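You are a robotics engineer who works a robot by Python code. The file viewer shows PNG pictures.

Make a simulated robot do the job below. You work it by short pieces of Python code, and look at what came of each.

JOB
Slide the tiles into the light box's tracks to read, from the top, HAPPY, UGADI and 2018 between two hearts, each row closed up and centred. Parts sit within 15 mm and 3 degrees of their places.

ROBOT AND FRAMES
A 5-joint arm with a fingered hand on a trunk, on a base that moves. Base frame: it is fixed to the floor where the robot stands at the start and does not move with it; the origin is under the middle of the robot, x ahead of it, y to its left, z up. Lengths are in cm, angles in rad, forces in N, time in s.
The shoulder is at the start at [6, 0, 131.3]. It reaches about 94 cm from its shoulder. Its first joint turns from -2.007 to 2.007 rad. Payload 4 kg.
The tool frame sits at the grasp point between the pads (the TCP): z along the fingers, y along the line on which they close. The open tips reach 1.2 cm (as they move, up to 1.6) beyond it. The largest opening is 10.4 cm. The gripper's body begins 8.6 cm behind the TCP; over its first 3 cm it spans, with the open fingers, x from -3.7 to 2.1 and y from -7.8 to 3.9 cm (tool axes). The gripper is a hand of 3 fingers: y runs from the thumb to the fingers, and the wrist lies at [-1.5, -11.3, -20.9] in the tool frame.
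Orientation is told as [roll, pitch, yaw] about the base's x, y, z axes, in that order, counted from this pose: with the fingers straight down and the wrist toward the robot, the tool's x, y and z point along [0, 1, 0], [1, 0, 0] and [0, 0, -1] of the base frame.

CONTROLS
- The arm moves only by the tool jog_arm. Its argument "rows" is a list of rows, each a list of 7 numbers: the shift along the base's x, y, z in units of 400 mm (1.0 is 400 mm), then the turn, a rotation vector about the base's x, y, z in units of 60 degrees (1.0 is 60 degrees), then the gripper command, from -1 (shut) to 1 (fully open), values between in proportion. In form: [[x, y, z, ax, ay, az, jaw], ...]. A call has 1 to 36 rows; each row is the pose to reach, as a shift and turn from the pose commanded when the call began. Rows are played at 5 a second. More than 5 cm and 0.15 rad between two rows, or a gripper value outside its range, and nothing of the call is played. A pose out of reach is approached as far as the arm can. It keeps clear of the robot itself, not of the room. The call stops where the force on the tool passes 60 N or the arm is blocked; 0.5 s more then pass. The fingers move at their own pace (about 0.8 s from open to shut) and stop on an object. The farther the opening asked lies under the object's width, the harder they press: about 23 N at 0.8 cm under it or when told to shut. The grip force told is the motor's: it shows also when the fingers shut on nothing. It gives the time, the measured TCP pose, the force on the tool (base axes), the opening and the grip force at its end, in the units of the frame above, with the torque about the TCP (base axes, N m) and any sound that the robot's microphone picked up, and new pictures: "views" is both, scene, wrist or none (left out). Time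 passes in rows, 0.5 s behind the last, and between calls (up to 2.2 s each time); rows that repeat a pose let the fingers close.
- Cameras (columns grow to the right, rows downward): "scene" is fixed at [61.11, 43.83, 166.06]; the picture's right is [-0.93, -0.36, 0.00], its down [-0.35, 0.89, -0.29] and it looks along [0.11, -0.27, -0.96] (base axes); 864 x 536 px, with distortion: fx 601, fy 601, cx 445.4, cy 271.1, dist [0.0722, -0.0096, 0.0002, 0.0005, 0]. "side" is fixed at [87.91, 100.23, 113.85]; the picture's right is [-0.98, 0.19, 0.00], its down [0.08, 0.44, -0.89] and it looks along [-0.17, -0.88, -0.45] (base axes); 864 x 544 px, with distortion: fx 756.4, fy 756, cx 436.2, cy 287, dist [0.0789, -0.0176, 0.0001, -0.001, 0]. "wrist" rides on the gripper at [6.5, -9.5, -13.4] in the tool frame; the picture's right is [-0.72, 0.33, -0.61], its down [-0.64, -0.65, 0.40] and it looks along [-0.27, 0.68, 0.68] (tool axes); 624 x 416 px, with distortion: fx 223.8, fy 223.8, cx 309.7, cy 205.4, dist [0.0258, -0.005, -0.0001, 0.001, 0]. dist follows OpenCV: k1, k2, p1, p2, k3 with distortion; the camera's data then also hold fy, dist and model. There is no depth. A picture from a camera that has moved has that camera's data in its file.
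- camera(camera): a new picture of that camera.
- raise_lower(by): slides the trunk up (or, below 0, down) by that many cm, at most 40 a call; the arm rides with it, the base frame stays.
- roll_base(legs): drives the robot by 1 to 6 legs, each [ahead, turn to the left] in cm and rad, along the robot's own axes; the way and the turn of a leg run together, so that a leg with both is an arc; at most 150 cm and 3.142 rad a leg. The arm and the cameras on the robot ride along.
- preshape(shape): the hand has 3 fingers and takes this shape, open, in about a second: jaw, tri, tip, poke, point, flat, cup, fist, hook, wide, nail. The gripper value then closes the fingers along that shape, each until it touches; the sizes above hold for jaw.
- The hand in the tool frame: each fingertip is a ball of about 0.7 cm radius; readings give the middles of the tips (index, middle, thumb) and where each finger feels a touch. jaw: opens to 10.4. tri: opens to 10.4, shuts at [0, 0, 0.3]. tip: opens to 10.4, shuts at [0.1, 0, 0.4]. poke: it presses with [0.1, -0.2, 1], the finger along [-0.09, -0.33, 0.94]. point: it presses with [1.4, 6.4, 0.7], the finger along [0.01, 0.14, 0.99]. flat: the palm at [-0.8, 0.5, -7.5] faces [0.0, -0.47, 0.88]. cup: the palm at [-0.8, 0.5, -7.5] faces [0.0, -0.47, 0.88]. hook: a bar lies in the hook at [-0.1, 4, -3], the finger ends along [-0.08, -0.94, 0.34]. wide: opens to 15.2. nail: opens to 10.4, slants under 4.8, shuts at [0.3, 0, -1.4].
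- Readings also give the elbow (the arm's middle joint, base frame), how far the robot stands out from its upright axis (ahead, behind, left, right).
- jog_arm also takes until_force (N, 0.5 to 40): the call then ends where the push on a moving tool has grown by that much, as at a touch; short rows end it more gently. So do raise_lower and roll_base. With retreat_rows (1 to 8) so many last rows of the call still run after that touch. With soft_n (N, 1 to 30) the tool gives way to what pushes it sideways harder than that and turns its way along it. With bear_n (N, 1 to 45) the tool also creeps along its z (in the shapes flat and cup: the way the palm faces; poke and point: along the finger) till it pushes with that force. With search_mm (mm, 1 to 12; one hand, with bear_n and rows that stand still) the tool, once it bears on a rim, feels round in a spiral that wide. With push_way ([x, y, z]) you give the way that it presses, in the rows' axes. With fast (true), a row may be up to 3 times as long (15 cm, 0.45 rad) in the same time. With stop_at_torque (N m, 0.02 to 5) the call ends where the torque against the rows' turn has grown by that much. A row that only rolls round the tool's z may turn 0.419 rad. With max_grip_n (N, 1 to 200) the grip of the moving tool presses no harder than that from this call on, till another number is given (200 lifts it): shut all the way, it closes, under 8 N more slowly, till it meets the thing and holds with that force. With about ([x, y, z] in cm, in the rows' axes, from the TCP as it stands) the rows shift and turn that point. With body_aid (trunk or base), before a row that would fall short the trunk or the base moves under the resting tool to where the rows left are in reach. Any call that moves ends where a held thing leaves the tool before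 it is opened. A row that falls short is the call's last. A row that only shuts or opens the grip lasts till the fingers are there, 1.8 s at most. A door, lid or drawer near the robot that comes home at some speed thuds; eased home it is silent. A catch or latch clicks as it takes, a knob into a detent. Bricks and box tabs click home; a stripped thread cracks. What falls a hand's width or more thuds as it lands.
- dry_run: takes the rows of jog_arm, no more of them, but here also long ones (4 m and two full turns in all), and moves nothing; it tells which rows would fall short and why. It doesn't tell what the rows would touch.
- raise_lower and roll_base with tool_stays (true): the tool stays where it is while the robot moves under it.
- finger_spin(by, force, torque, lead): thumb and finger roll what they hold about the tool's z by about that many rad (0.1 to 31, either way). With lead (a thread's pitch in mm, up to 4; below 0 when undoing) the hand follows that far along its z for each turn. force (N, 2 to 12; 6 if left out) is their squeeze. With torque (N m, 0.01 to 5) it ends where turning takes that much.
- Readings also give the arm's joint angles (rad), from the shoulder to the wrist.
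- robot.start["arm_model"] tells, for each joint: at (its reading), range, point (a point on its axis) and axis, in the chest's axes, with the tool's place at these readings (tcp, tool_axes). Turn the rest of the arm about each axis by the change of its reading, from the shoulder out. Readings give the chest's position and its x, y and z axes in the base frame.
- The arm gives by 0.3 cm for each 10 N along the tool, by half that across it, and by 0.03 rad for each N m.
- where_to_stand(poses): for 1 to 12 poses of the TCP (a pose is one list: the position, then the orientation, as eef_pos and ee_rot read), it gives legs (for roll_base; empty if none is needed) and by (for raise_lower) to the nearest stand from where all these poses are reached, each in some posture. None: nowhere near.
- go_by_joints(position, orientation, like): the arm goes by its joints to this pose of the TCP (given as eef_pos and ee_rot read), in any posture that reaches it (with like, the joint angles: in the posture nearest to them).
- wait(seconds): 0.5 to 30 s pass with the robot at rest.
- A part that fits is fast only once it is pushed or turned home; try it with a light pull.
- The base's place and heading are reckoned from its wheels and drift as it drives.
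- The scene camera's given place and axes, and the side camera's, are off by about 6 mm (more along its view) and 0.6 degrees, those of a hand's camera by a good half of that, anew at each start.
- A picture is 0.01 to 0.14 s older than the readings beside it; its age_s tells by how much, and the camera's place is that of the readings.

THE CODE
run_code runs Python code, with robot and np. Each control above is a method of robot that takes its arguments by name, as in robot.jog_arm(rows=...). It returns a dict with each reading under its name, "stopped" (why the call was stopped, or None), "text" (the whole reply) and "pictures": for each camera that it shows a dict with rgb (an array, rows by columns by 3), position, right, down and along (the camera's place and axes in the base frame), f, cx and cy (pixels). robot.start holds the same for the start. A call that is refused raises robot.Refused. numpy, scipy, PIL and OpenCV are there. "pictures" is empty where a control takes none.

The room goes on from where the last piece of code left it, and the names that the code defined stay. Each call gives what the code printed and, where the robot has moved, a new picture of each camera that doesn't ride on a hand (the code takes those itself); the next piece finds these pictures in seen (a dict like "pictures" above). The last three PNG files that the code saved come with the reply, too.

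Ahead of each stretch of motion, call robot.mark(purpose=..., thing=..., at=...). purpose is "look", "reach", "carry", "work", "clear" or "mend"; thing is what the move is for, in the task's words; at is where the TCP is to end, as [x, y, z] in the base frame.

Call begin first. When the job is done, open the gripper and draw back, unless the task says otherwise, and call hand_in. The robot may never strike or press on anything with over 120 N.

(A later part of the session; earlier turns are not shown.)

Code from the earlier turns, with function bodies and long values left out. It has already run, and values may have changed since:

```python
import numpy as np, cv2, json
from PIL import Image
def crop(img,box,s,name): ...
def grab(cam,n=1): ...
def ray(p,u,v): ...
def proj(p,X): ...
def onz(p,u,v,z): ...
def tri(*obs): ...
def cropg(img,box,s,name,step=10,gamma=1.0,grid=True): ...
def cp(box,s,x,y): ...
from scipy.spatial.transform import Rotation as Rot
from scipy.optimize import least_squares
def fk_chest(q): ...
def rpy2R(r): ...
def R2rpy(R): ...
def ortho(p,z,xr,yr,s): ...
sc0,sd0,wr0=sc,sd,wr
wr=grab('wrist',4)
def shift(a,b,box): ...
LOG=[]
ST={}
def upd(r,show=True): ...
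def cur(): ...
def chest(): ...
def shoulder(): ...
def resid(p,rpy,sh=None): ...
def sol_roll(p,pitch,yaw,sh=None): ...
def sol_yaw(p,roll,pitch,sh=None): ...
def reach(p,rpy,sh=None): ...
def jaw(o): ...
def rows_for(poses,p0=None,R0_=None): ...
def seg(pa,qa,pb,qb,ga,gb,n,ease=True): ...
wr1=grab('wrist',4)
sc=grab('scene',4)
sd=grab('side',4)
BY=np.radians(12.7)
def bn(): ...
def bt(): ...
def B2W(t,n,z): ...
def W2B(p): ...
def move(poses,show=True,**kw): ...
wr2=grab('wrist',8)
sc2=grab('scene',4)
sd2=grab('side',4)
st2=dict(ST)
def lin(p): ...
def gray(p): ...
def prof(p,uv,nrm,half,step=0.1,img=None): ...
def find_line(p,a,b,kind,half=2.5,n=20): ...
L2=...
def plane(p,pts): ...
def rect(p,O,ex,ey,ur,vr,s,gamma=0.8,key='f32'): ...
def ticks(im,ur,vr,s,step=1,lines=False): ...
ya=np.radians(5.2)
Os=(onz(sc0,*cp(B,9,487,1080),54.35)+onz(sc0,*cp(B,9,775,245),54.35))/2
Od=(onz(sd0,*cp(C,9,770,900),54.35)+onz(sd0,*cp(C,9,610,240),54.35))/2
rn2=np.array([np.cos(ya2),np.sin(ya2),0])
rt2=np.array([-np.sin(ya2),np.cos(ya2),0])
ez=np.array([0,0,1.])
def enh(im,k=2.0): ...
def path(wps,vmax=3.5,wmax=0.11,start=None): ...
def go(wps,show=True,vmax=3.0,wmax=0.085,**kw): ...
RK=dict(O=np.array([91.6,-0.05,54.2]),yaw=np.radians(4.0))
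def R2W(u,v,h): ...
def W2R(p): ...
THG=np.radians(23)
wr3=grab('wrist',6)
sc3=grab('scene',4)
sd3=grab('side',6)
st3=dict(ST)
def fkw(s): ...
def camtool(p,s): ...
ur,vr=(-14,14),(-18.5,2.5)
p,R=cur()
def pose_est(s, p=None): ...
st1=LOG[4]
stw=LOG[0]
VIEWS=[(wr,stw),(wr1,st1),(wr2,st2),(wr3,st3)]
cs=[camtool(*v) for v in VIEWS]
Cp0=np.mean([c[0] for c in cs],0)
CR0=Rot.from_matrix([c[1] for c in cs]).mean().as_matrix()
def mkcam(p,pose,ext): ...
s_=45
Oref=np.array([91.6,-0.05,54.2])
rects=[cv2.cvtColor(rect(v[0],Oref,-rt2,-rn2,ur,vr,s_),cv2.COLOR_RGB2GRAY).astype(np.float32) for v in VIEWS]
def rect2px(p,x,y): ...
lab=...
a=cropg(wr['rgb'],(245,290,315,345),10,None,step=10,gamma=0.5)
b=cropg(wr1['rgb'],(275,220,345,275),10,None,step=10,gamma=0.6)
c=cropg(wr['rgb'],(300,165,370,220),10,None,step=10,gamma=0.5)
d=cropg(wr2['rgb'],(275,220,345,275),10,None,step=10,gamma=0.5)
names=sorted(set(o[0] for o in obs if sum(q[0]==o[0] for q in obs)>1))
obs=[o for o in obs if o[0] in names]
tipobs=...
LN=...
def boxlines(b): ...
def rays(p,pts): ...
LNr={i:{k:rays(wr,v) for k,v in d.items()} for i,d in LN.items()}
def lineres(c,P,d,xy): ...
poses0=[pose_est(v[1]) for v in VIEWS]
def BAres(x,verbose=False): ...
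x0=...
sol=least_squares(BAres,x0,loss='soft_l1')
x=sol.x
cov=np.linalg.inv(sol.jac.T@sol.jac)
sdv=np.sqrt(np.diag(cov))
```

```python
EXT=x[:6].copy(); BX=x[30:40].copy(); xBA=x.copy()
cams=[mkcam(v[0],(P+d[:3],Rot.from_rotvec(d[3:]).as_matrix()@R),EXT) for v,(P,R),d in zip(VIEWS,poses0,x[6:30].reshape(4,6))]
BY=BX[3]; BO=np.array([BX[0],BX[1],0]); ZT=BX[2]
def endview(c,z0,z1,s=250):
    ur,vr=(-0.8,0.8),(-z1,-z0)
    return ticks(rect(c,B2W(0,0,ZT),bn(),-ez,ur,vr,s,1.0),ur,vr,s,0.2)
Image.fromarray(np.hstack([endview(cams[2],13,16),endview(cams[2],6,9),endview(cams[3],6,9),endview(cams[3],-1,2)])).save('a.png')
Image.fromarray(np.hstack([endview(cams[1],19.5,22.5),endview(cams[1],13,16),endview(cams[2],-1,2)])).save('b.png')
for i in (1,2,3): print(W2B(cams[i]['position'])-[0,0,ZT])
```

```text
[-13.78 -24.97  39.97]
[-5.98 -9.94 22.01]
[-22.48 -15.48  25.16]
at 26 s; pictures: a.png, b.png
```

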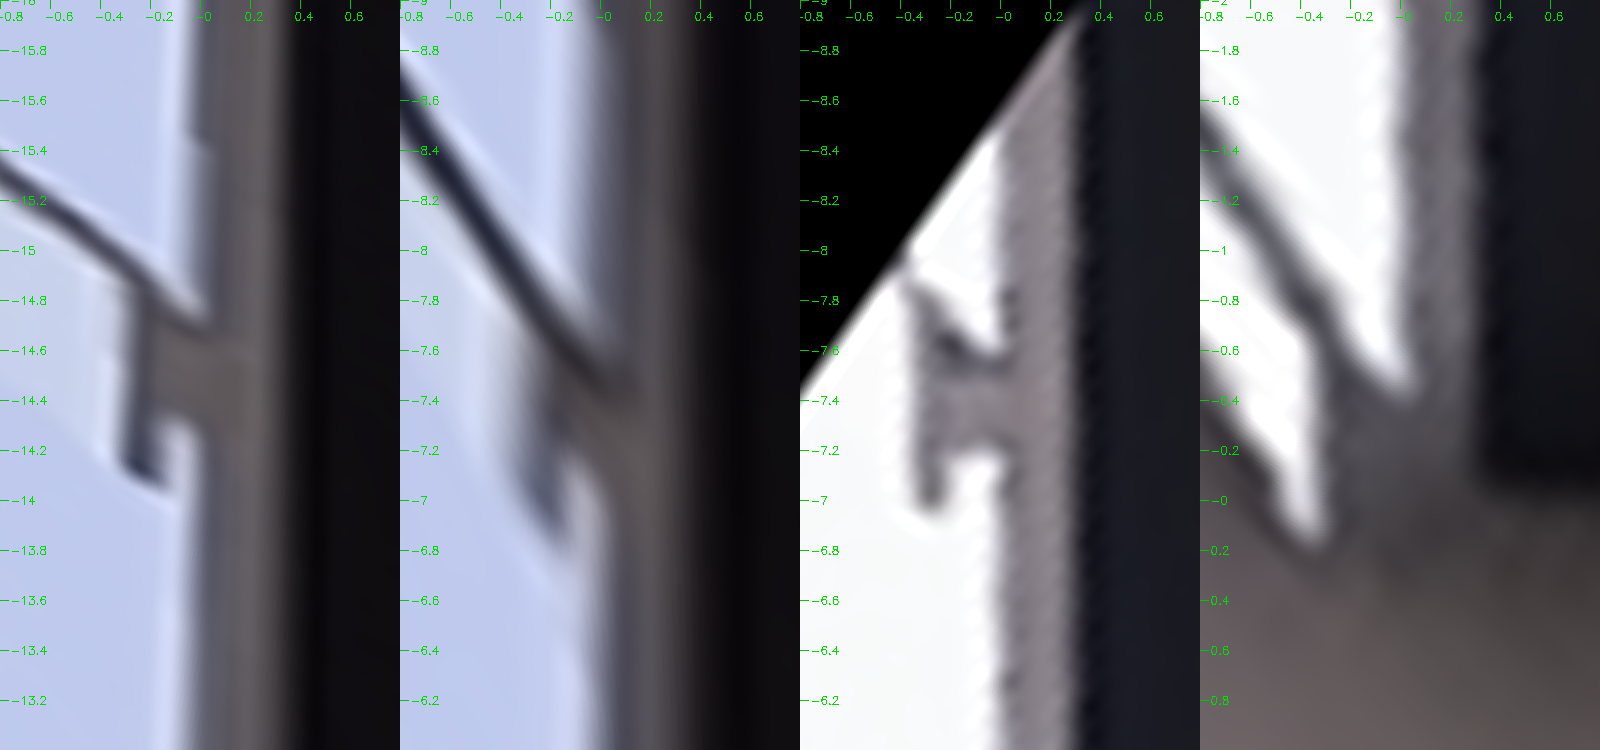

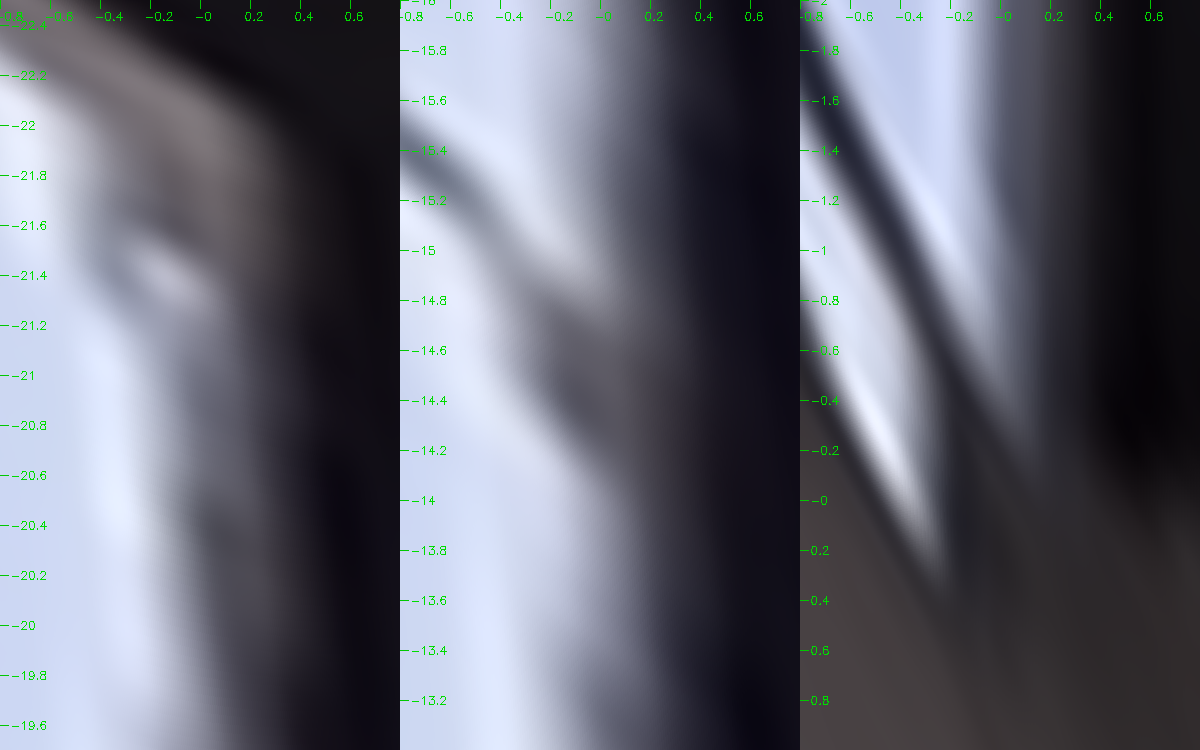

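```python
RK['yaw']=np.radians(3.8); RK['O']=np.array([91.8,-0.97,53.1])
def ru(): y=RK['yaw']; return np.array([np.sin(y),-np.cos(y),0])
def rv(): y=RK['yaw']; return np.array([np.cos(y),np.sin(y),0])
ur,vr=(-14,14),(-12,2)
Image.fromarray(ticks(rect(cams[3],RK['O'],ru(),-rv(),ur,vr,55),ur,vr,55)).save('a.png')
ur,vr=(-14,14),(-6,1)
ims=[ticks(rect(cams[3],R2W(0,v,0),ru(),-ez,ur,vr,55),ur,vr,55) for v in (8.05,4.63)]
Image.fromarray(np.vstack(ims)).save('b.png')
print(W2R(cur()[0]))
```

```text
[-8.32  7.84  8.18]
at 26 s; pictures: a.png, b.png
```

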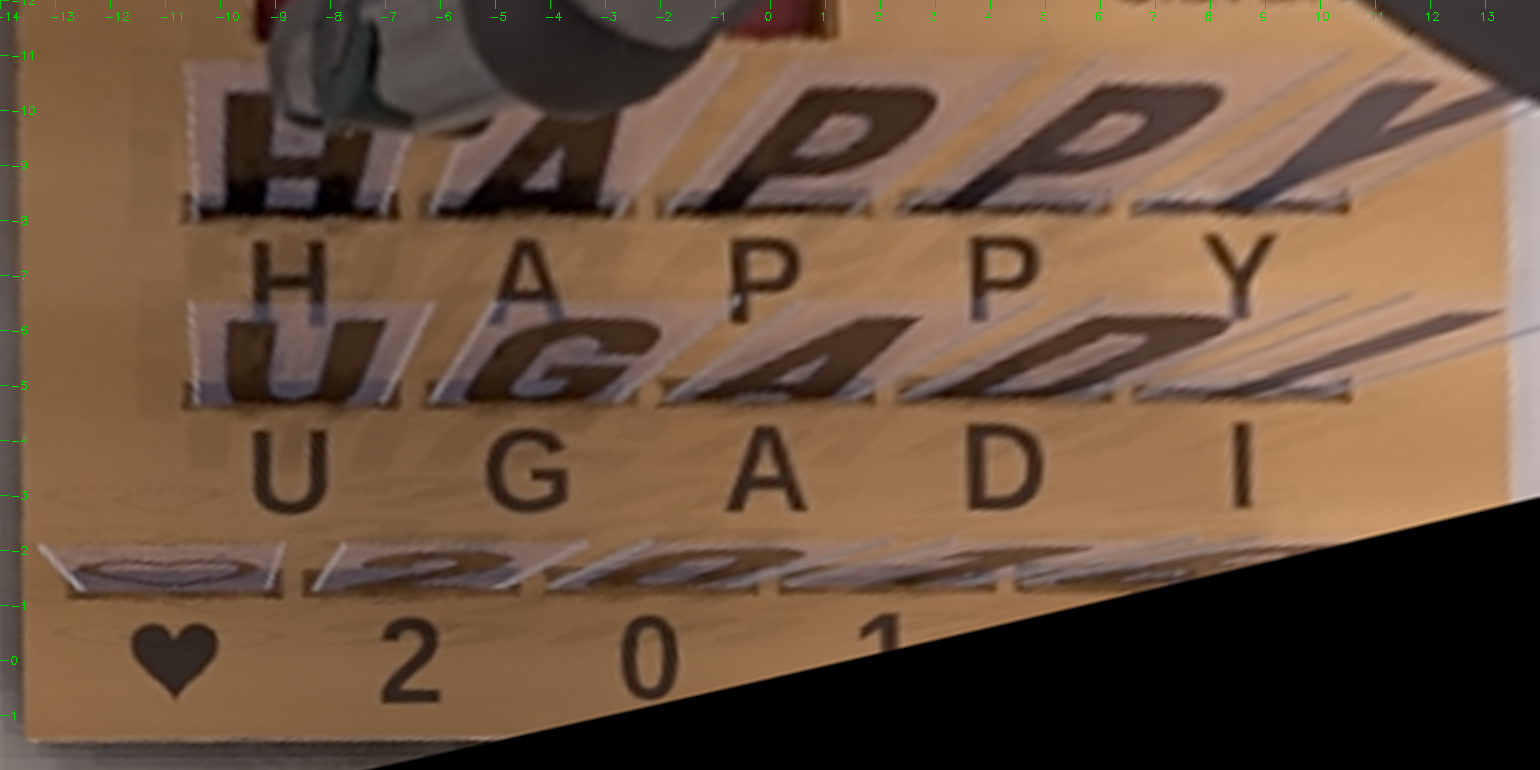

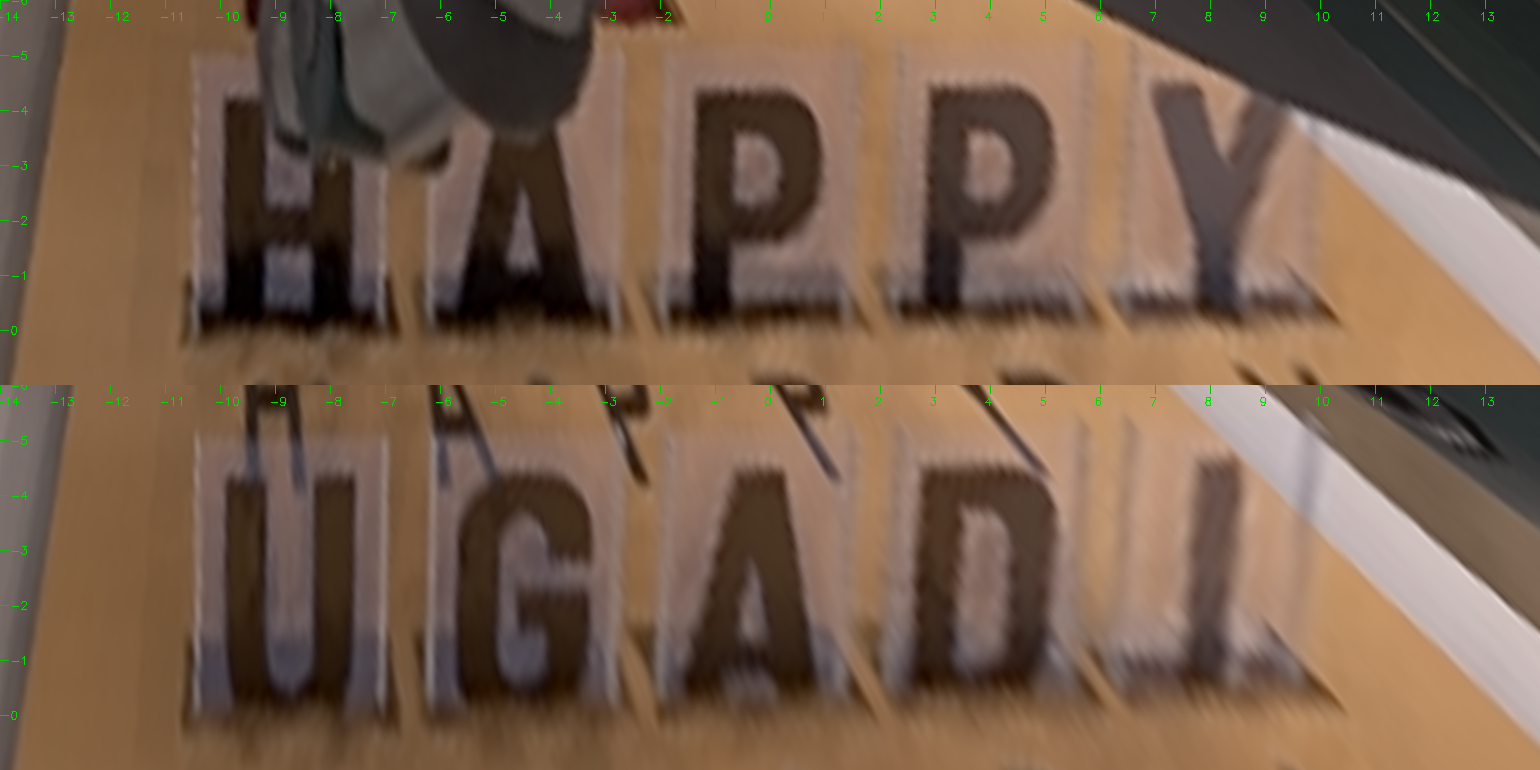

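```python
RK['yaw']=np.radians(4.2); RK['O']=np.array([91.8,-1.02,53.1])
SLOT={}
for row,(word,v) in enumerate([('HAPPY',8.3),('UGADI',4.88),('v2018v',1.45)]):
    for i,ch in enumerate(word): SLOT[row,i]=(ch,(i-(len(word)-1)/2)*4.32,v)
def cur():
    return pose_est(ST)
def tcp_for_ball(pb,roll,pitch,off=np.array([0.03,0,0.34])):
    p=np.array(pb,float)
    for _ in range(3): p=pb-rpy2R(sol_yaw(p,roll,pitch))@off
    return p
def pick_pt(row,i,dh=0):
    ch,u,v=SLOT[row,i]; return tcp_for_ball(R2W(u+1.12,v,3.4+dh),THG,0)
pp=pick_pt(0,0); print(pp,W2R(pp))
robot.mark(purpose='reach',thing='tile H',at=pp.tolist())
go([(pick_pt(0,0,2.6),THG,0,jaw(1.3),2),(pp,THG,0,jaw(1.3),3)])
def wcam(n=4):
    p=grab('wrist',n); c=mkcam(p,cur(),EXT); c['pose']=cur(); c['st']=dict(ST); return c
w4=wcam(); sd4=grab('side',4)
a=cropg(w4['rgb'],(250,200,350,300),8,None,step=10,gamma=0.7)
b=cropg(sd4['rgb'],(190,320,290,420),8,None,step=10,gamma=0.7)
Image.fromarray(np.hstack([a,b])).save('a.png')
ur,vr=(-14,0),(-7,1)
Image.fromarray(ticks(rect(w4,R2W(0,8.3,0),ru(),-ez,ur,vr,70),ur,vr,70)).save('b.png')
p,R=cur(); print([W2R(p+R@np.array(f)) for f in ST['fingertips']])
```

```text
[99.52  6.93 56.8 ] [-7.36  8.28  3.7 ]
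t 28.0 p [99.55, 6.96, 56.77] rpy [0.397, 0.005, -0.067] F [-0.1, -0.5, 0.0] open 1.29 grip 0.1 chestz 82.43 ["joints allow a turn about the tool's z of: [0.0, 0.0]"]
   err [ 0.03  0.03 -0.03] [-0.25  0.29  0.1 ] tips [[0.02, 1.39, 0.42], [-0.87, -0.43, -4.7], [0.03, -1.52, 0.22]] box [-26.63  -5.79  56.77]
[array([-7.4 ,  9.67,  3.28]), array([-4.87,  7.5 ,  7.66]), array([-7.73,  6.78,  3.48])]
at 28 s; pictures: scene, side, a.png, b.png
```

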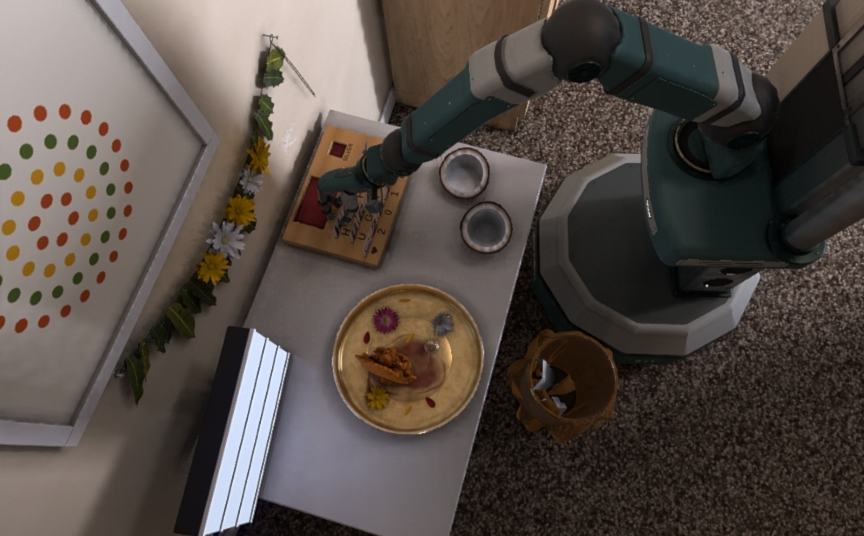

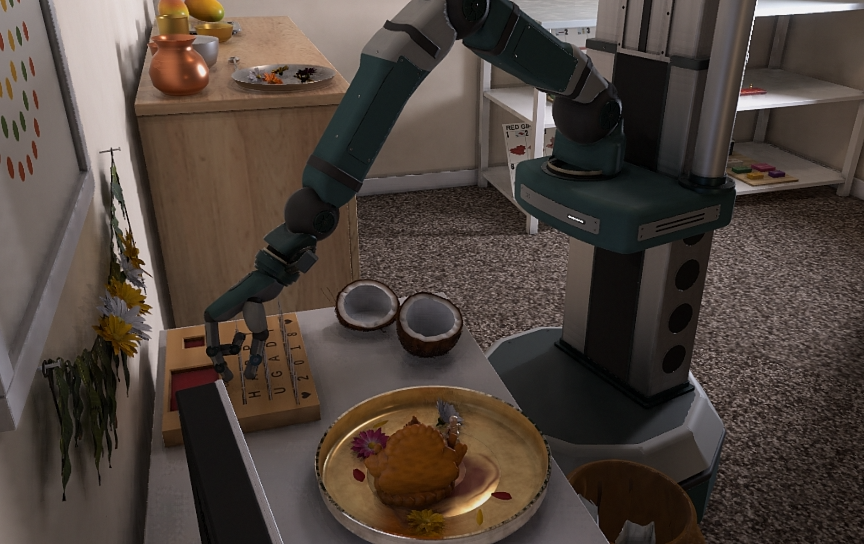

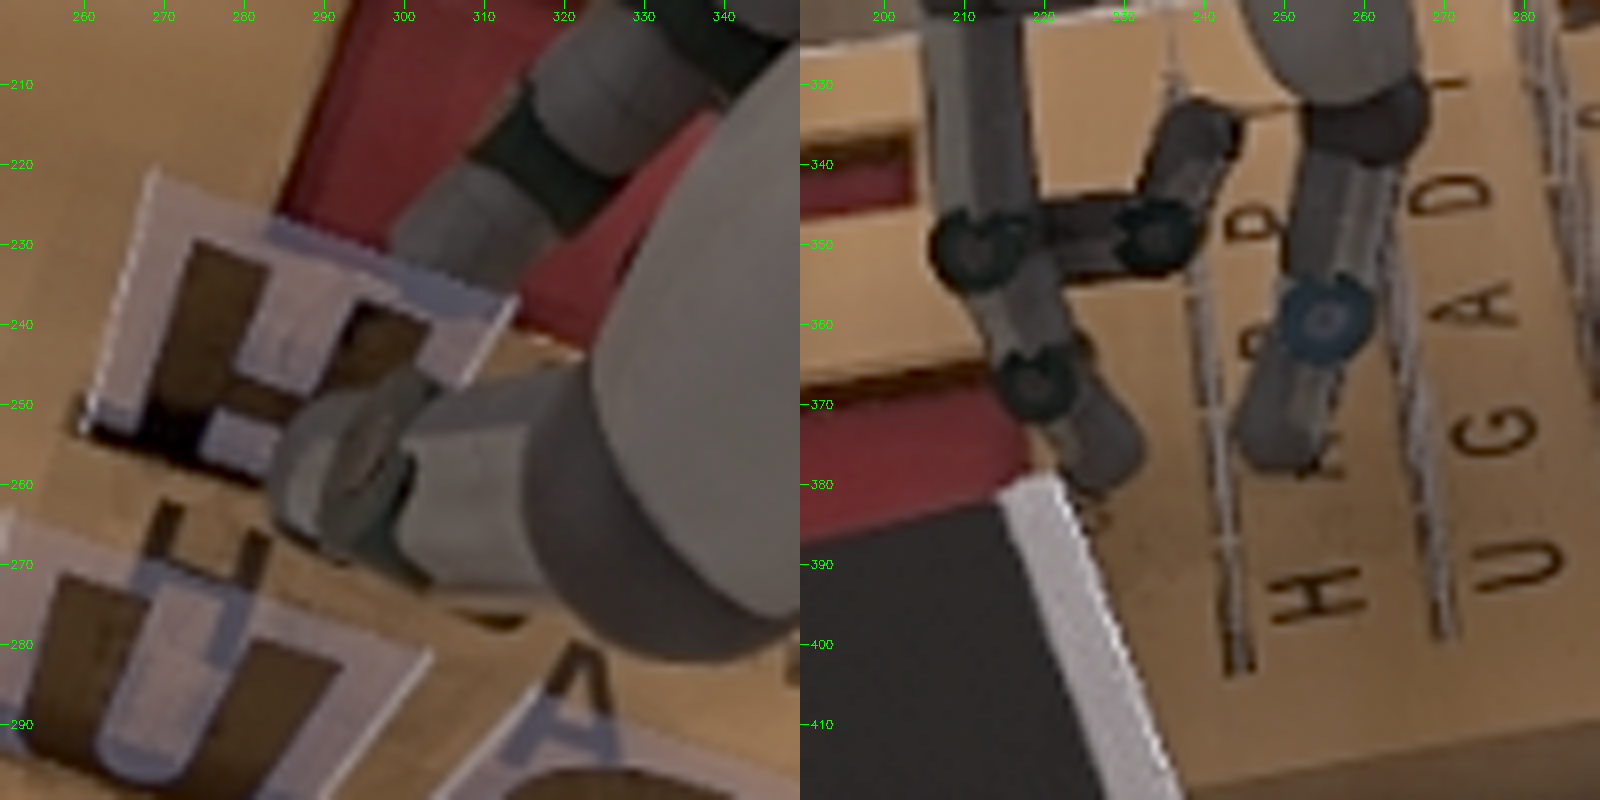

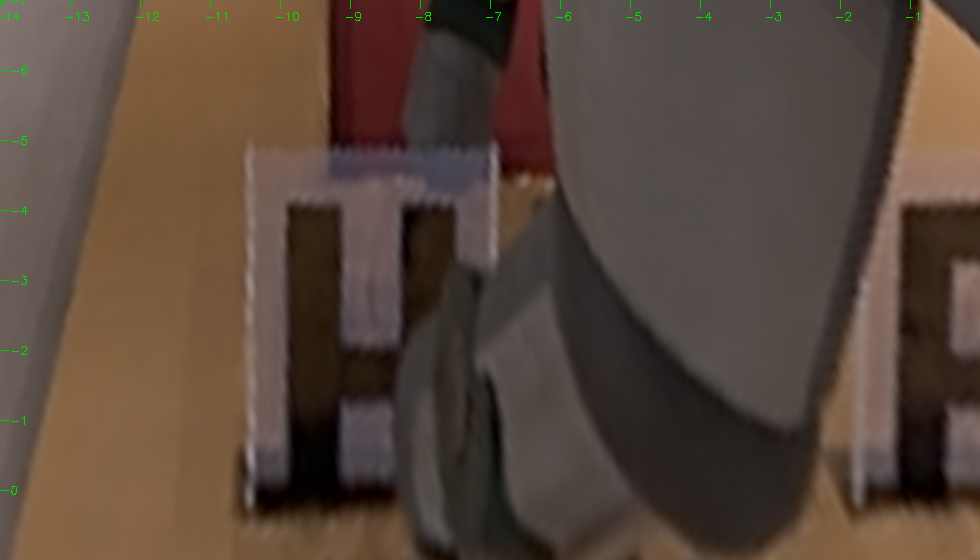

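```python
sc4=grab('scene',4); st4=dict(ST); sc1,sd1=sc,sd
a=cropg(sc4['rgb'],(305,190,365,240),12,None,step=10,gamma=0.6)
b=cropg(sc3['rgb'],(305,180,365,230),12,None,step=10,gamma=0.6)
c=cropg(sc2['rgb'],(255,275,315,325),12,None,step=10,gamma=0.6)
d=cropg(sc1['rgb'],(325,210,385,260),12,None,step=10,gamma=0.6)
Image.fromarray(np.vstack([np.hstack([a,b]),np.hstack([c,d])])).save('a.png')
a=cropg(sd4['rgb'],(210,345,270,395),12,None,step=10,gamma=0.6)
b=cropg(sd3['rgb'],(210,320,270,370),12,None,step=10,gamma=0.6)
c=cropg(sd2['rgb'],(210,410,270,460),12,None,step=10,gamma=0.6)
d=cropg(sd1['rgb'],(290,235,350,285),12,None,step=10,gamma=0.6)
Image.fromarray(np.vstack([np.hstack([a,b]),np.hstack([c,d])])).save('b.png')
ur,vr=(-14,14),(-12,2)
Image.fromarray(ticks(rect(w4,RK['O'],ru(),-rv(),ur,vr,55),ur,vr,55)).save('c.png')
```

```text
at 28 s; pictures: a.png, b.png, c.png
```

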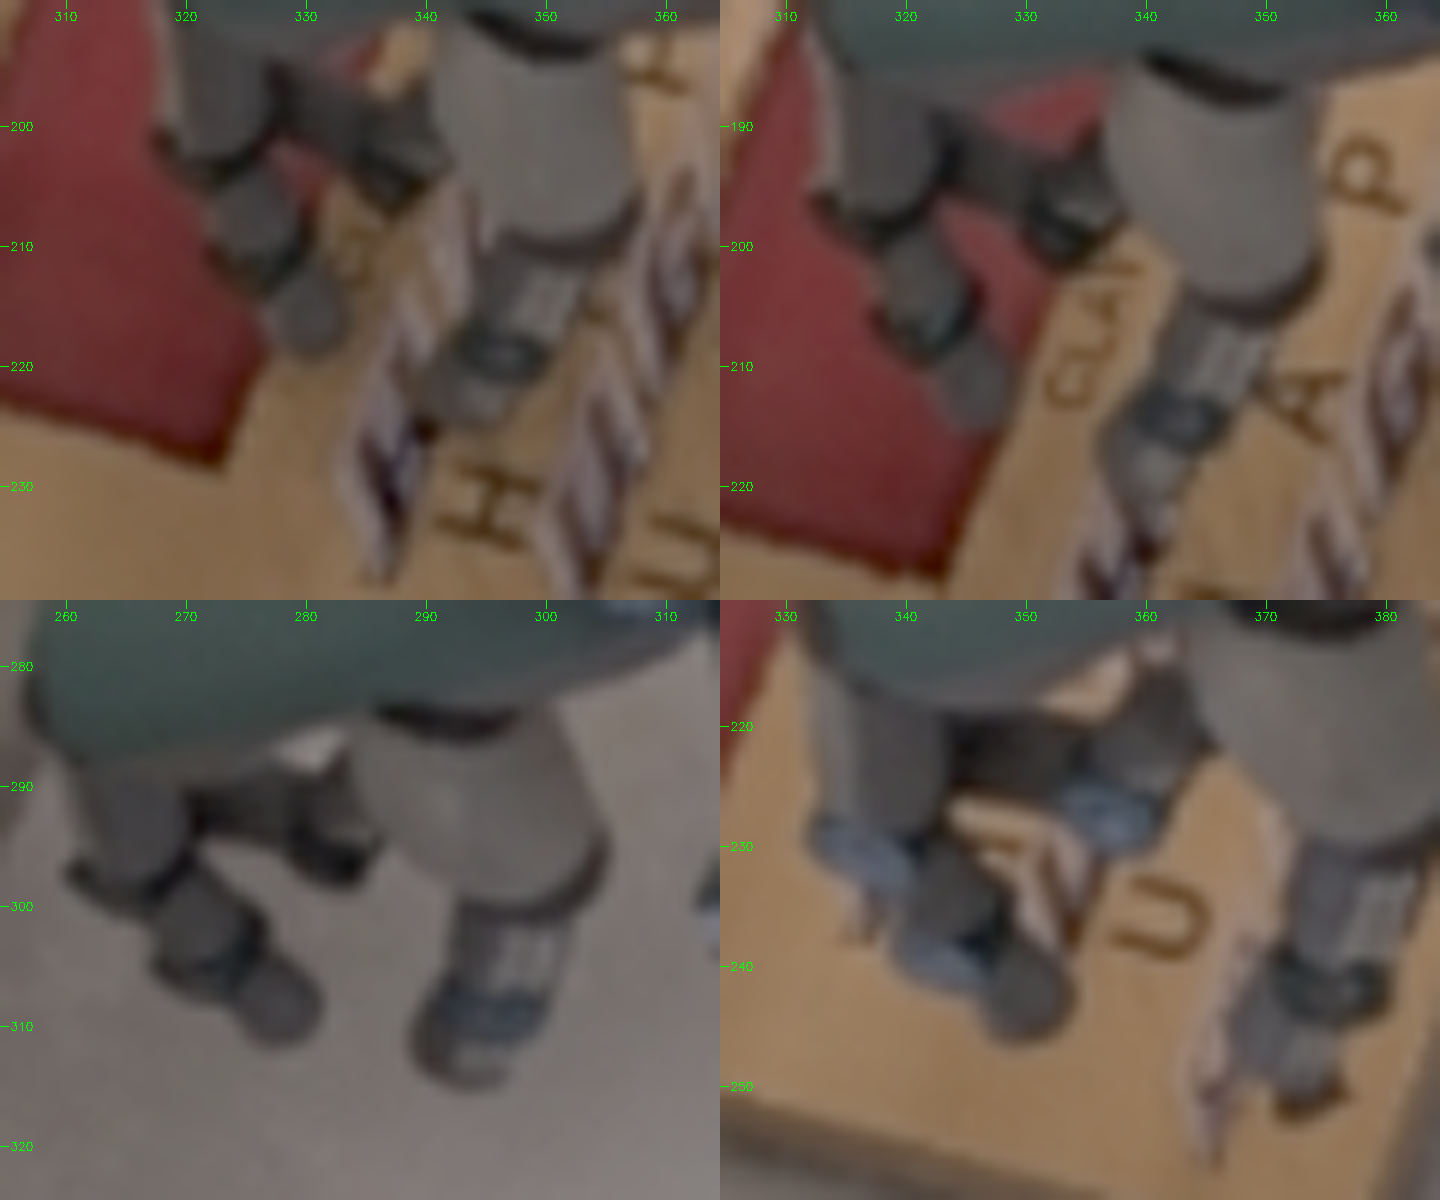

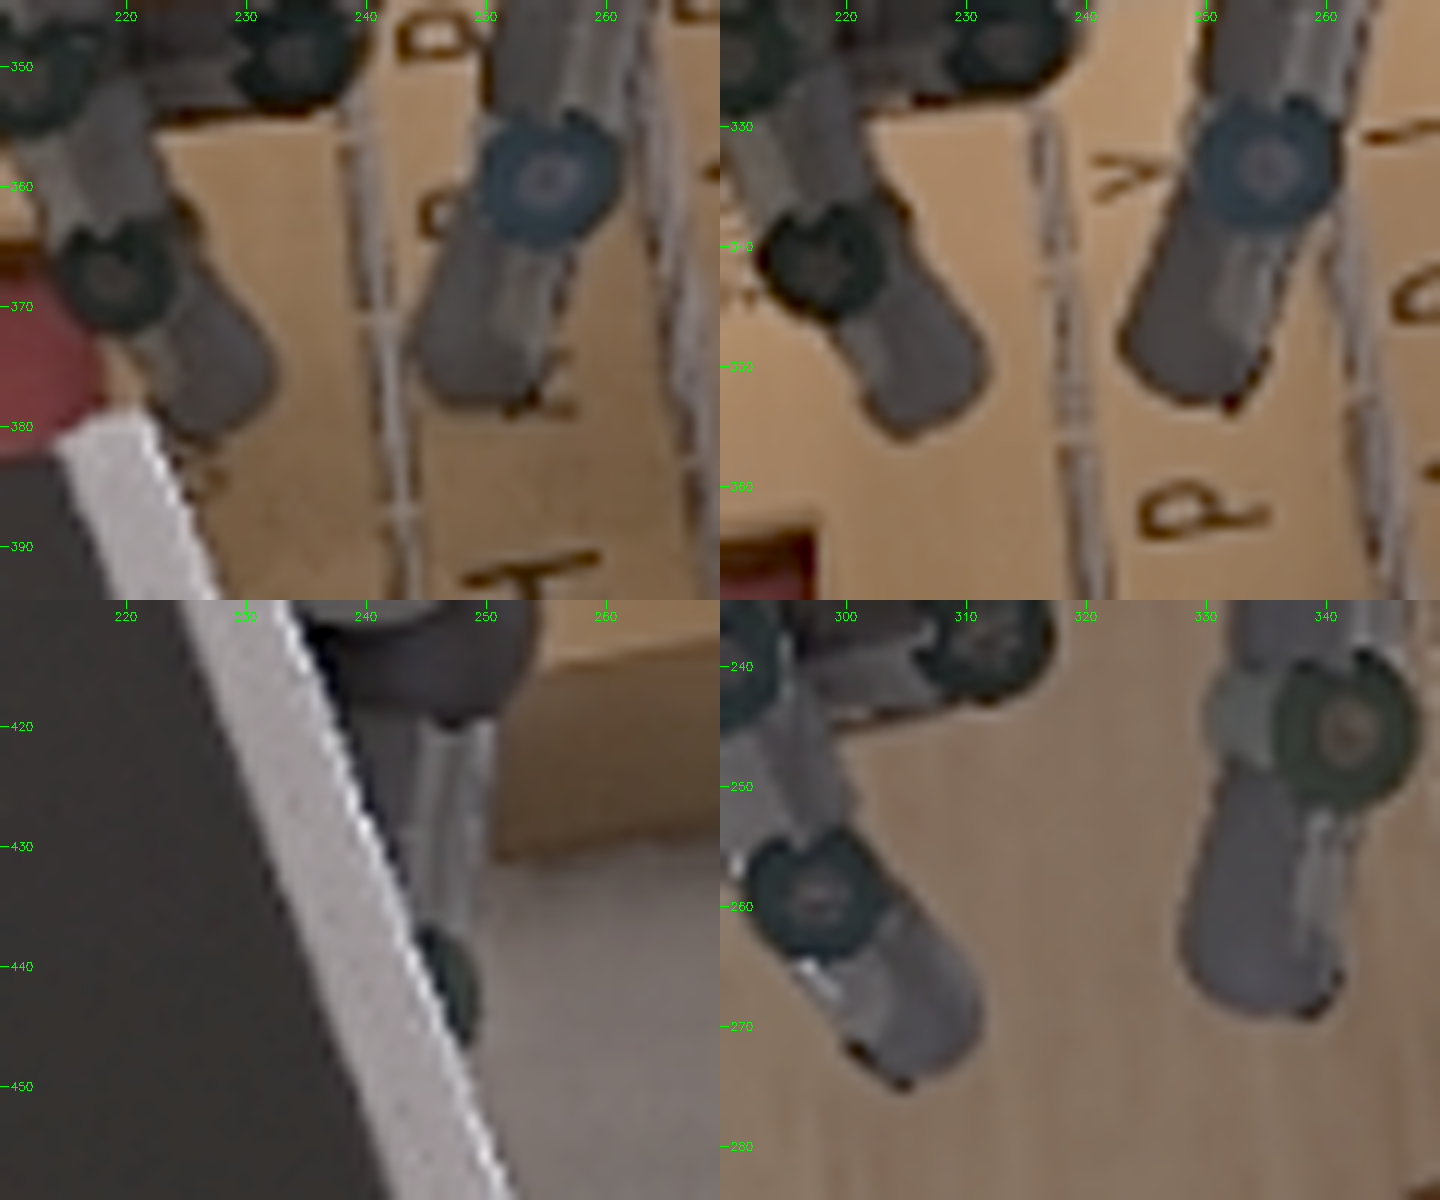

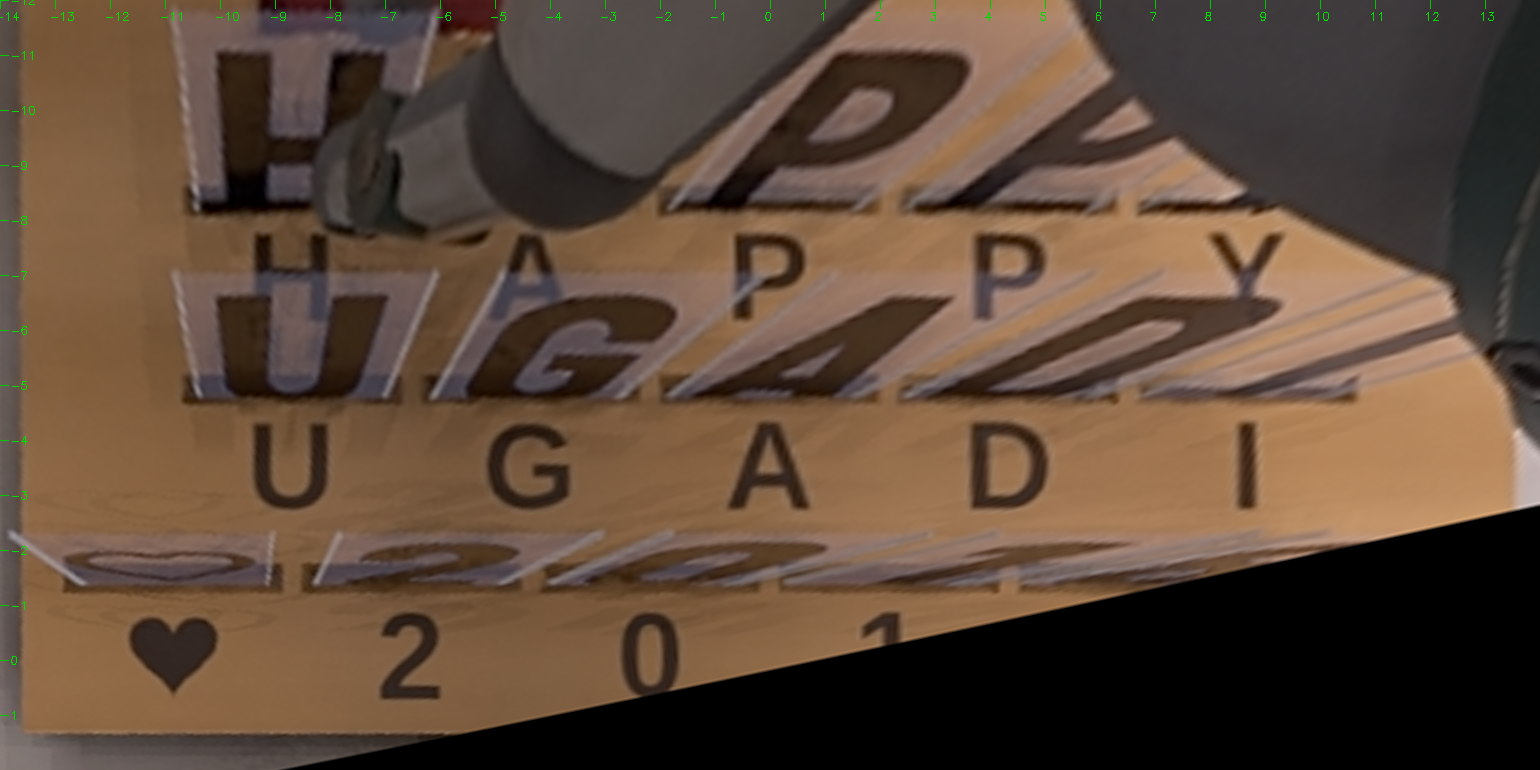

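```python
VIEWS=[(wr,stw),(wr1,st1),(wr2,st2),(wr3,st3),(w4,st4)]
poses0=[pose_est(v[1]) for v in VIEWS]
# label points, matched from the reference picture into w4 and the fixed cameras
def match_rect(pa,Oa,yawa,pb,Ob,yawb,pts,blur=3,m=30,sb=1.0):
    ur,vr=(-14,14),(-18.5,2.5); s=45; out={}
    ax=lambda y:(np.array([np.sin(y),-np.cos(y),0]),-np.array([np.cos(y),np.sin(y),0]))
    ea,eb=ax(yawa),[e*sb for e in ax(yawb)]
    A=cv2.GaussianBlur(cv2.cvtColor(rect(pa,Oa,*ea,ur,vr,s),cv2.COLOR_RGB2GRAY).astype(np.float32),(0,0),blur); Bm=cv2.cvtColor(rect(pb,Ob,*eb,ur,vr,s),cv2.COLOR_RGB2GRAY).astype(np.float32)
    for k,uv in pts.items():
        X=onz(pa,*uv,Oa[2])-Oa; x=int(round((X@ea[0]-ur[0])*s)); y=int(round((X@ea[1]-vr[0])*s)); fx=(X@ea[0]-ur[0])*s-x; fy=(X@ea[1]-vr[0])*s-y
        hw,hh=(45,38) if k not in('SIL','SFL','CFR','CFL') else (40,22)
        T=A[y-hh:y+hh,x-hw:x+hw]; x0,y0=max(0,x-hw-m),y-hh-m
        M=cv2.matchTemplate(Bm[y0:y+hh+m,x0:x+hw+m],T,cv2.TM_CCOEFF_NORMED); _,mx,_,loc=cv2.minMaxLoc(M)
        Xp,Yp=x0+loc[0]+hw+fx,y0+loc[1]+hh+fy
        if mx>0.8: out[k]=proj(pb,Ob+(ur[0]+Xp/s)*eb[0]+(vr[0]+Yp/s)*eb[1])[0]
        print(k,round(mx,2),round(Xp-x),round(Yp-y),end='; ')
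    print(); return out
ref={o[0]:o[2] for o in obs if o[1]==3}
for k,(u,v) in dict(G=(-4.35,3.45),A2=(0,3.45),D=(4.3,3.45),I=(8.6,3.45)).items(): ref[k]=proj(cams[3],R2W(u,v,0))[0]
ob2=[o for o in obs if o[1]!=3]+[(k,3,v) for k,v in ref.items()]
ob2+=[(k,4,v) for k,v in match_rect(cams[3],RK['O'],RK['yaw'],w4,RK['O'],RK['yaw'],{k:ref[k] for k in('hL','2','U','G','A2','D','I')}).items()]
ob2+=[(k,5,v) for k,v in match_rect(cams[3],RK['O'],RK['yaw'],sc0,Os,ya,{k:ref[k] for k in ref if k!='CFL'},5,sb=0.977).items()]
ob2+=[(k,6,v) for k,v in match_rect(cams[3],RK['O'],RK['yaw'],sd0,Od,ya,{k:ref[k] for k in ref if k[0]!='C'},4,sb=0.98).items()]
names=sorted(ref)
fo=[(5,4,0,(329.8,215.7)),(5,4,2,(343,221.3)),(5,3,0,(325.3,212)),(5,3,2,(340.3,217.5)),(5,2,0,(277.7,308.2)),(5,2,2,(293,311)),(5,1,0,(349.8,242.5)),(5,1,2,(371.5,245.3)),
    (6,4,0,(227.3,375.2)),(6,4,2,(249.6,372.8)),(6,3,0,(226.8,350)),(6,3,2,(248.3,347.5)),(6,1,0,(306,268.7)),(6,1,2,(334,263.2))]
LN[5]={'d2':find_line(sc0,(265.2,342),(220.3,525),'dark',2),'d1':find_line(sc0,(276.5,350),(236,522),'dark',2),'d0':find_line(sc0,(286.5,357),(250,518),'dark',1.5),'topback':find_line(sc0,(226,331),(174.3,527),'up',2.5),
       'topR':find_line(sc0,(231,325.8),(246,327.3),'down',2,4),'topL':find_line(sc0,(177,532.7),(194,534.5),'up',1.4,4),'face':find_line(sc0,(257,331.3),(263,335.7),'up',2,2)}
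LN[6]={'top':find_line(sd0,(224,384),(280,536),'up',2.5),'topR':find_line(sd0,(180,390.5),(210,383.5),'up',2.5,6)}
cropd=sd0['rgb'].copy()
def boxlines(b):
    x,y,z0,yaw,W,D,pit,zl,gl,zb=b; Hb=3*pit+0.4
    n=np.array([np.cos(yaw),np.sin(yaw),0]);t=np.array([-np.sin(yaw),np.cos(yaw),0]);O=np.array([x,y,z0])
    L={'d%d'%k:(O-(gl-0.07)*n+(zl+k*pit)*ez,t) for k in range(3)}
    L.update(bot=(O-gl*n+zb*ez,t),top=(O-gl*n+Hb*ez,t),topback=(O+D*n+Hb*ez,t),face=(O,ez),back=(O+D*n,ez),left=(O+W*t,ez),side=(O,n),topR=(O+Hb*ez,n),topL=(O+W*t+Hb*ez,n))
    return L
LNr={i:{k:rays({5:sc0,6:sd0}.get(i,wr),v) for k,v in d.items()} for i,d in LN.items()}
def fixcam(p,odo,e):
    Q=Rot.from_euler('z',odo[2]).as_matrix(); c=dict(p); cc=np.array([95,15,0.])
    c['position']=cc+Q@(np.array(p['position'])+e[:3]-cc)+[odo[0],odo[1],0]
    Rc=Q@Rot.from_rotvec(e[3:]).as_matrix()@np.array([p['right'],p['down'],p['along']]).T; c['right'],c['down'],c['along']=Rc.T; return c
def unpack(x):
    ext=x[:6]; dp=x[6:36].reshape(5,6); b=x[36:46]; zr=x[46]; odo=x[47:50]; fe=x[50:62].reshape(2,6); XY=x[62:].reshape(-1,2)
    ps=[(P+d[:3],Rot.from_rotvec(d[3:]).as_matrix()@R) for (P,R),d in zip(poses0,dp)]
    cams=[mkcam(v[0],q,ext) for v,q in zip(VIEWS,ps)]+[fixcam(sc0,odo,fe[0]),fixcam(sd0,odo,fe[1])]
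    return ext,dp,b,zr,odo,fe,XY,ps,cams
def BAres(x,verbose=False,sp=0.08,sr=0.002):
    ext,dp,b,zr,odo,fe,XY,ps,cams=unpack(x)
    out=[ext[:3]/0.35,ext[3:]/0.006,(dp[:,:3]/sp).ravel(),(dp[:,3:]/sr).ravel(),(fe[:,:3]/0.7).ravel(),(fe[:,3:]/0.01).ravel(),[(b[8]-0.35)/0.04,b[9]/0.1]]
    for k,i,uv in ob2:
        e=proj(cams[i],[*XY[names.index(k)],zr])[0]-uv; out.append(e/0.25)
        if verbose and np.abs(e).max()>0.2: print(k,i,e)
    c=mkcam(wr,(np.zeros(3),np.eye(3)),ext)
    for X,uv in tipobs:
        e=proj(c,X)[0]-uv; out.append(e/0.8)
        if verbose: print('tip',e,end=' ')
    for ci,vi,fi,uv in fo:
        f=np.array({0:[0.06,1.62,0.4],2:[0,-1.73,0.28]}[fi] if vi==1 else {0:[0.05,1.39,0.41],2:[0.02,-1.5,0.25]}[fi])
        e=proj(cams[ci],ps[vi][0]+ps[vi][1]@f)[0]-uv; out.append(e/0.5)
        if verbose: print('fo',ci,vi,fi,e)
    L=boxlines(b)
    for i,d in LNr.items():
        for k,xy in d.items():
            e=lineres(cams[i],*L[k],xy); out.append(e/(0.2 if k[0]=='d' else 0.35)/np.sqrt(max(1,len(e)/3)))
            if verbose and np.abs(e).max()>0.3: print(i,k,np.round([e[:3].mean(),e.mean(),e[-3:].mean()],2))
    return np.concatenate(out)
x0=np.r_[EXT,np.zeros(30),99.2,34,51,BY,29.6,3.8,7.1,0.65,0.35,0,53.5,2.5,-2.5,-0.015,np.zeros(12),np.concatenate([onz(cams[3],*ref[k],53.5)[:2] for k in names])]
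sol=least_squares(BAres,x0,loss='soft_l1'); x=sol.x; BAres(x,True)
sdv=np.sqrt(np.diag(np.linalg.inv(sol.jac.T@sol.jac)))
ext,dp,b,zr,odo,fe,XY,ps,cams2=unpack(x)
print('ext',ext[:3],np.degrees(ext[3:]),sdv[:3]); print('box',b,np.degrees(b[3]),sdv[36:46]); print('zr',zr,sdv[46],'odo',odo); print(dict(zip(names,XY))); print(dp*[1,1,1,57,57,57]); print(fe*[1,1,1,57,57,57])
```

```text
hL 0.98 1 -1; 2 0.96 2 -1; U 0.97 1 -2; G 0.96 2 -2; A2 0.97 3 -2; D 0.98 4 -2; I 0.99 5 -2; 
hL 0.99 0 9; 2 0.98 0 9; 0 0.7 0 8; U 0.95 1 9; SIL 0.91 1 13; SFL 0.99 2 10; CFR 0.99 -1 8; Y 0.95 0 14; G 0.97 0 10; A2 0.99 1 10; D 0.97 0 12; I 0.98 -2 14; 
hL 0.99 -1 12; 2 0.95 1 11; 0 0.69 3 9; U 0.94 -1 11; SIL 0.63 -2 4; SFL 0.98 -2 1; Y 0.92 3 4; G 0.94 0 9; A2 0.92 3 8; D 0.94 5 8; I 0.93 6 6; 
code16:19: RuntimeWarning: invalid value encountered in divide
  out.append(c+nr*(w@s)/w.sum())
Traceback (most recent call last):
  File "code27", line 69, in <module>
    sol=least_squares(BAres,x0,loss='soft_l1'); x=sol.x; BAres(x,True)
ValueError: Residuals are not finite in the initial point.
at 28 s; pictures: none, as the robot has not moved
```

```python
LN[5]={'d2':find_line(sc0,(265.2,342),(220.3,525),'dark',2),'d1':find_line(sc0,(276.5,350),(236,522),'dark',2),'d0':find_line(sc0,(286.5,357),(250,518),'dark',1.5),'topback':find_line(sc0,(226,331),(174.3,527),'up',2.5),
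       'topR':find_line(sc0,(231,325.8),(246,327.3),'down',2,4),'topL':find_line(sc0,(177,532.7),(190,534),'up',1.4,4),'face':find_line(sc0,(257,331.3),(263,335.7),'up',2,2)}
LN[6]={'top':find_line(sd0,(224,384),(280,536),'up',2.5),'topR':find_line(sd0,(180,390.5),(210,383.5),'down',2.5,6)}
for i in (5,6):
    for k in list(LN[i]):
        v=LN[i][k]; print(i,k,v[0],v[-1],np.isnan(v).sum()); LN[i][k]=v[~np.isnan(v).any(1)]
LNr={i:{k:rays({5:sc0,6:sd0}.get(i,wr),v) for k,v in d.items()} for i,d in LN.items()}
sol=least_squares(BAres,x0,loss='soft_l1'); x=sol.x; BAres(x,True)
sdv=np.sqrt(np.diag(np.linalg.inv(sol.jac.T@sol.jac)))
ext,dp,b,zr,odo,fe,XY,ps,cams2=unpack(x)
print('ext',ext[:3],np.degrees(ext[3:]),sdv[:3]); print('box',b,np.degrees(b[3]),sdv[36:46]); print('zr',zr,sdv[46],'odo',odo); print(dict(zip(names,XY))); print(dp*[1,1,1,57,57,57]); print(fe*[1,1,1,57,57,57])
```

```text
5 d2 [264.72 341.88] [220.6  525.07] 0
5 d1 [276.03 349.89] [235.94 521.99] 0
5 d0 [286.93 357.1 ] [250.1  518.02] 0
5 topback [225.86 330.96] [173.89 526.89] 0
5 topR [231.  325.8] [245.95 327.77] 0
5 topL [176.96 533.14] [189.95 534.47] 0
5 face [256.77 331.61] [262.88 335.87] 0
6 top [223.85 384.06] [280.38 535.86] 0
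6 topR [179.82 389.73] [209.8  382.64] 0
U 1 [-0.03  0.21]
SFL 1 [ 0.01 -0.25]
I 5 [ 0.   -0.25]
SFL 6 [ 0.21 -0.16]
tip [0.03 0.41] tip [-0.3   0.46] tip [ 0.9  -3.86] tip [-0.99  0.35] tip [ 0.94 -1.46] tip [-0.69  0.11] tip [ 0.62 -0.2 ] fo 5 4 0 [0.47 0.76]
fo 5 4 2 [0.47 0.08]
fo 5 3 0 [ 0.33 -0.21]
fo 5 3 2 [-0.79 -0.71]
fo 5 2 0 [0.16 0.22]
fo 5 2 2 [ 0.02 -0.25]
fo 5 1 0 [0.32 0.45]
fo 5 1 2 [-0.8   0.06]
fo 6 4 0 [0.51 0.61]
fo 6 4 2 [ 0.04 -0.13]
fo 6 3 0 [-0.45  0.02]
fo 6 3 2 [ 0.54 -0.5 ]
fo 6 1 0 [0.51 0.15]
fo 6 1 2 [-0.14 -0.27]
2 bot [-0.33 -0.24 -0.17]
2 face [-0.1  -0.22 -0.13]
2 back [0.47 0.22 0.06]
1 d0 [ 0.01 -0.14 -0.34]
1 top [0.02 0.07 0.11]
1 face [0.23 0.2  0.17]
1 back [-0.12 -0.16 -0.23]
0 top [0.18 0.18 0.18]
5 d0 [-0.15 -0.09 -0.02]
5 topback [-0.12  0.   -0.05]
5 topR [-0.23 -0.24 -0.25]
6 top [-0.33 -0.06  0.25]
ext [-0.22 -0.63 -0.26] [ 0.09  0.01 -0.29] [0.05 0.05 0.05]
box [99.04 34.13 51.15  0.22 29.74  3.82  7.15  0.57  0.31 -0.25] 12.626990437219769 [0.08 0.07 0.11 0.   0.1  0.02 0.03 0.04 0.03 0.05]
zr 53.60267741579494 0.0703282395166115 odo [ 1.59 -2.09 -0.02]
{'0': array([91.36,  1.25]), '2': array([91.04,  5.56]), 'A2': array([94.9 , -0.71]), 'CFL': array([102.08,   9.08]), 'CFR': array([102.8 ,  -1.31]), 'D': array([95.2 , -4.97]), 'G': array([94.59,  3.6 ]), 'I': array([95.51, -9.23]), 'SFL': array([105.04,  -6.81]), 'SIL': array([104.31,  -7.66]), 'U': array([94.25,  7.97]), 'Y': array([99.04, -8.95]), 'hL': array([90.81,  9.84])}
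[[ 0.    0.02 -0.03 -0.06  0.    0.03]
 [ 0.05 -0.03 -0.    0.04 -0.05 -0.04]
 [-0.05 -0.02  0.08 -0.04 -0.04  0.06]
 [ 0.03  0.02  0.01  0.01  0.01 -0.02]
 [-0.03  0.01 -0.04  0.05 -0.   -0.03]]
[[-0.26 -0.03  0.03 -0.43 -0.42  0.44]
 [ 0.26  0.03  0.02  0.16 -0.16 -0.21]]
at 28 s; pictures: none, as the robot has not moved
```

```python
EXT=ext.copy(); BX=b.copy(); xBA=x.copy(); cams=cams2; SCc,SDc=cams[5],cams[6]
BY=BX[3]; BO=np.array([BX[0],BX[1],0]); ZT=BX[2]
RK['O']=np.array([91.44,-0.96,53.6])
for row,(word,v) in enumerate([('HAPPY',8.25),('UGADI',4.84),('v2018v',1.43)]):
    for i,ch in enumerate(word): SLOT[row,i]=(ch,(i-(len(word)-1)/2)*4.31,v)
def fcam(name,n=4):
    p=grab(name,n); c=SCc if name=='scene' else SDc
    for k in('position','right','down','along'): p[k]=c[k]
    return p
pp=pick_pt(0,0); print(W2R(cur()[0]),W2R(pp))
go([(pp,THG,0,jaw(0.9),2),(pp,THG,0,-1,2),(pp,THG,0,-1,2)],max_grip_n=5)
print(ST['text'])
w5=wcam(); sd5=fcam('side')
a=cropg(w5['rgb'],(250,200,350,300),8,None,step=10,gamma=0.7)
b_=cropg(sd5['rgb'],(190,320,290,420),8,None,step=10,gamma=0.7)
Image.fromarray(np.hstack([a,b_])).save('a.png')
```

```text
[-7.32  8.63  3.16] [-7.34  8.23  3.7 ]
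t 30.2 p [99.1, 6.95, 57.35] rpy [0.403, 0.0, -0.064] F [-0.6, -0.7, 0.1] open 0.68 grip 5.3 chestz 82.43 ['mean force: [0.25, 0.13, -0.06]', 'touch: [[0.14, 0.06, 0.16], -, [0.18, -0.09, 0.23]]', "joints allow a turn about the tool's z of: [0.0, 0.0]"]
   err [-0.01 -0.01  0.05] [0.09 0.   0.11] tips [[0.08, 0.55, 0.3], [-0.93, -0.26, -5.64], [-0.01, -0.66, 0.18]] box [-26.54  -5.88  57.35]
time: 30.2
eef_pos: [99.1, 6.95, 57.35]
ee_rot: [0.403, 0.0, -0.064]
force: [-0.6, -0.7, 0.1]
mean force: [0.25, 0.13, -0.06]
torque: [0.0, 0.03, 0.0]
opening: 0.68
finger_force: 5.3
shape: tip
fingertips: [[0.08, 0.55, 0.3], [-0.93, -0.26, -5.64], [-0.01, -0.66, 0.18]]
touch: [[0.14, 0.06, 0.16], -, [0.18, -0.09, 0.23]]
joint angles: [-0.089, 0.855, 0.0, 1.637, 0.0, -0.099, 0.616]
elbow: [64.65, -11.94, 102.09]
joints allow a turn about the tool's z of: [0.0, 0.0]
trunk travel left (down, up): [-33.6, 65.4]
robot x, y, heading: [33.27, -24.75, 0.323]
stands out: [75.7, 28.6, 32.6, 32.6]
chest position: [33.28, -24.82, 82.43]
chest axes: [[0.9479, 0.3187, -0.0001], [-0.3187, 0.9479, -0.0001], [0.0, 0.0001, 1.0]]
at 30 s; pictures: scene, side, a.png
```

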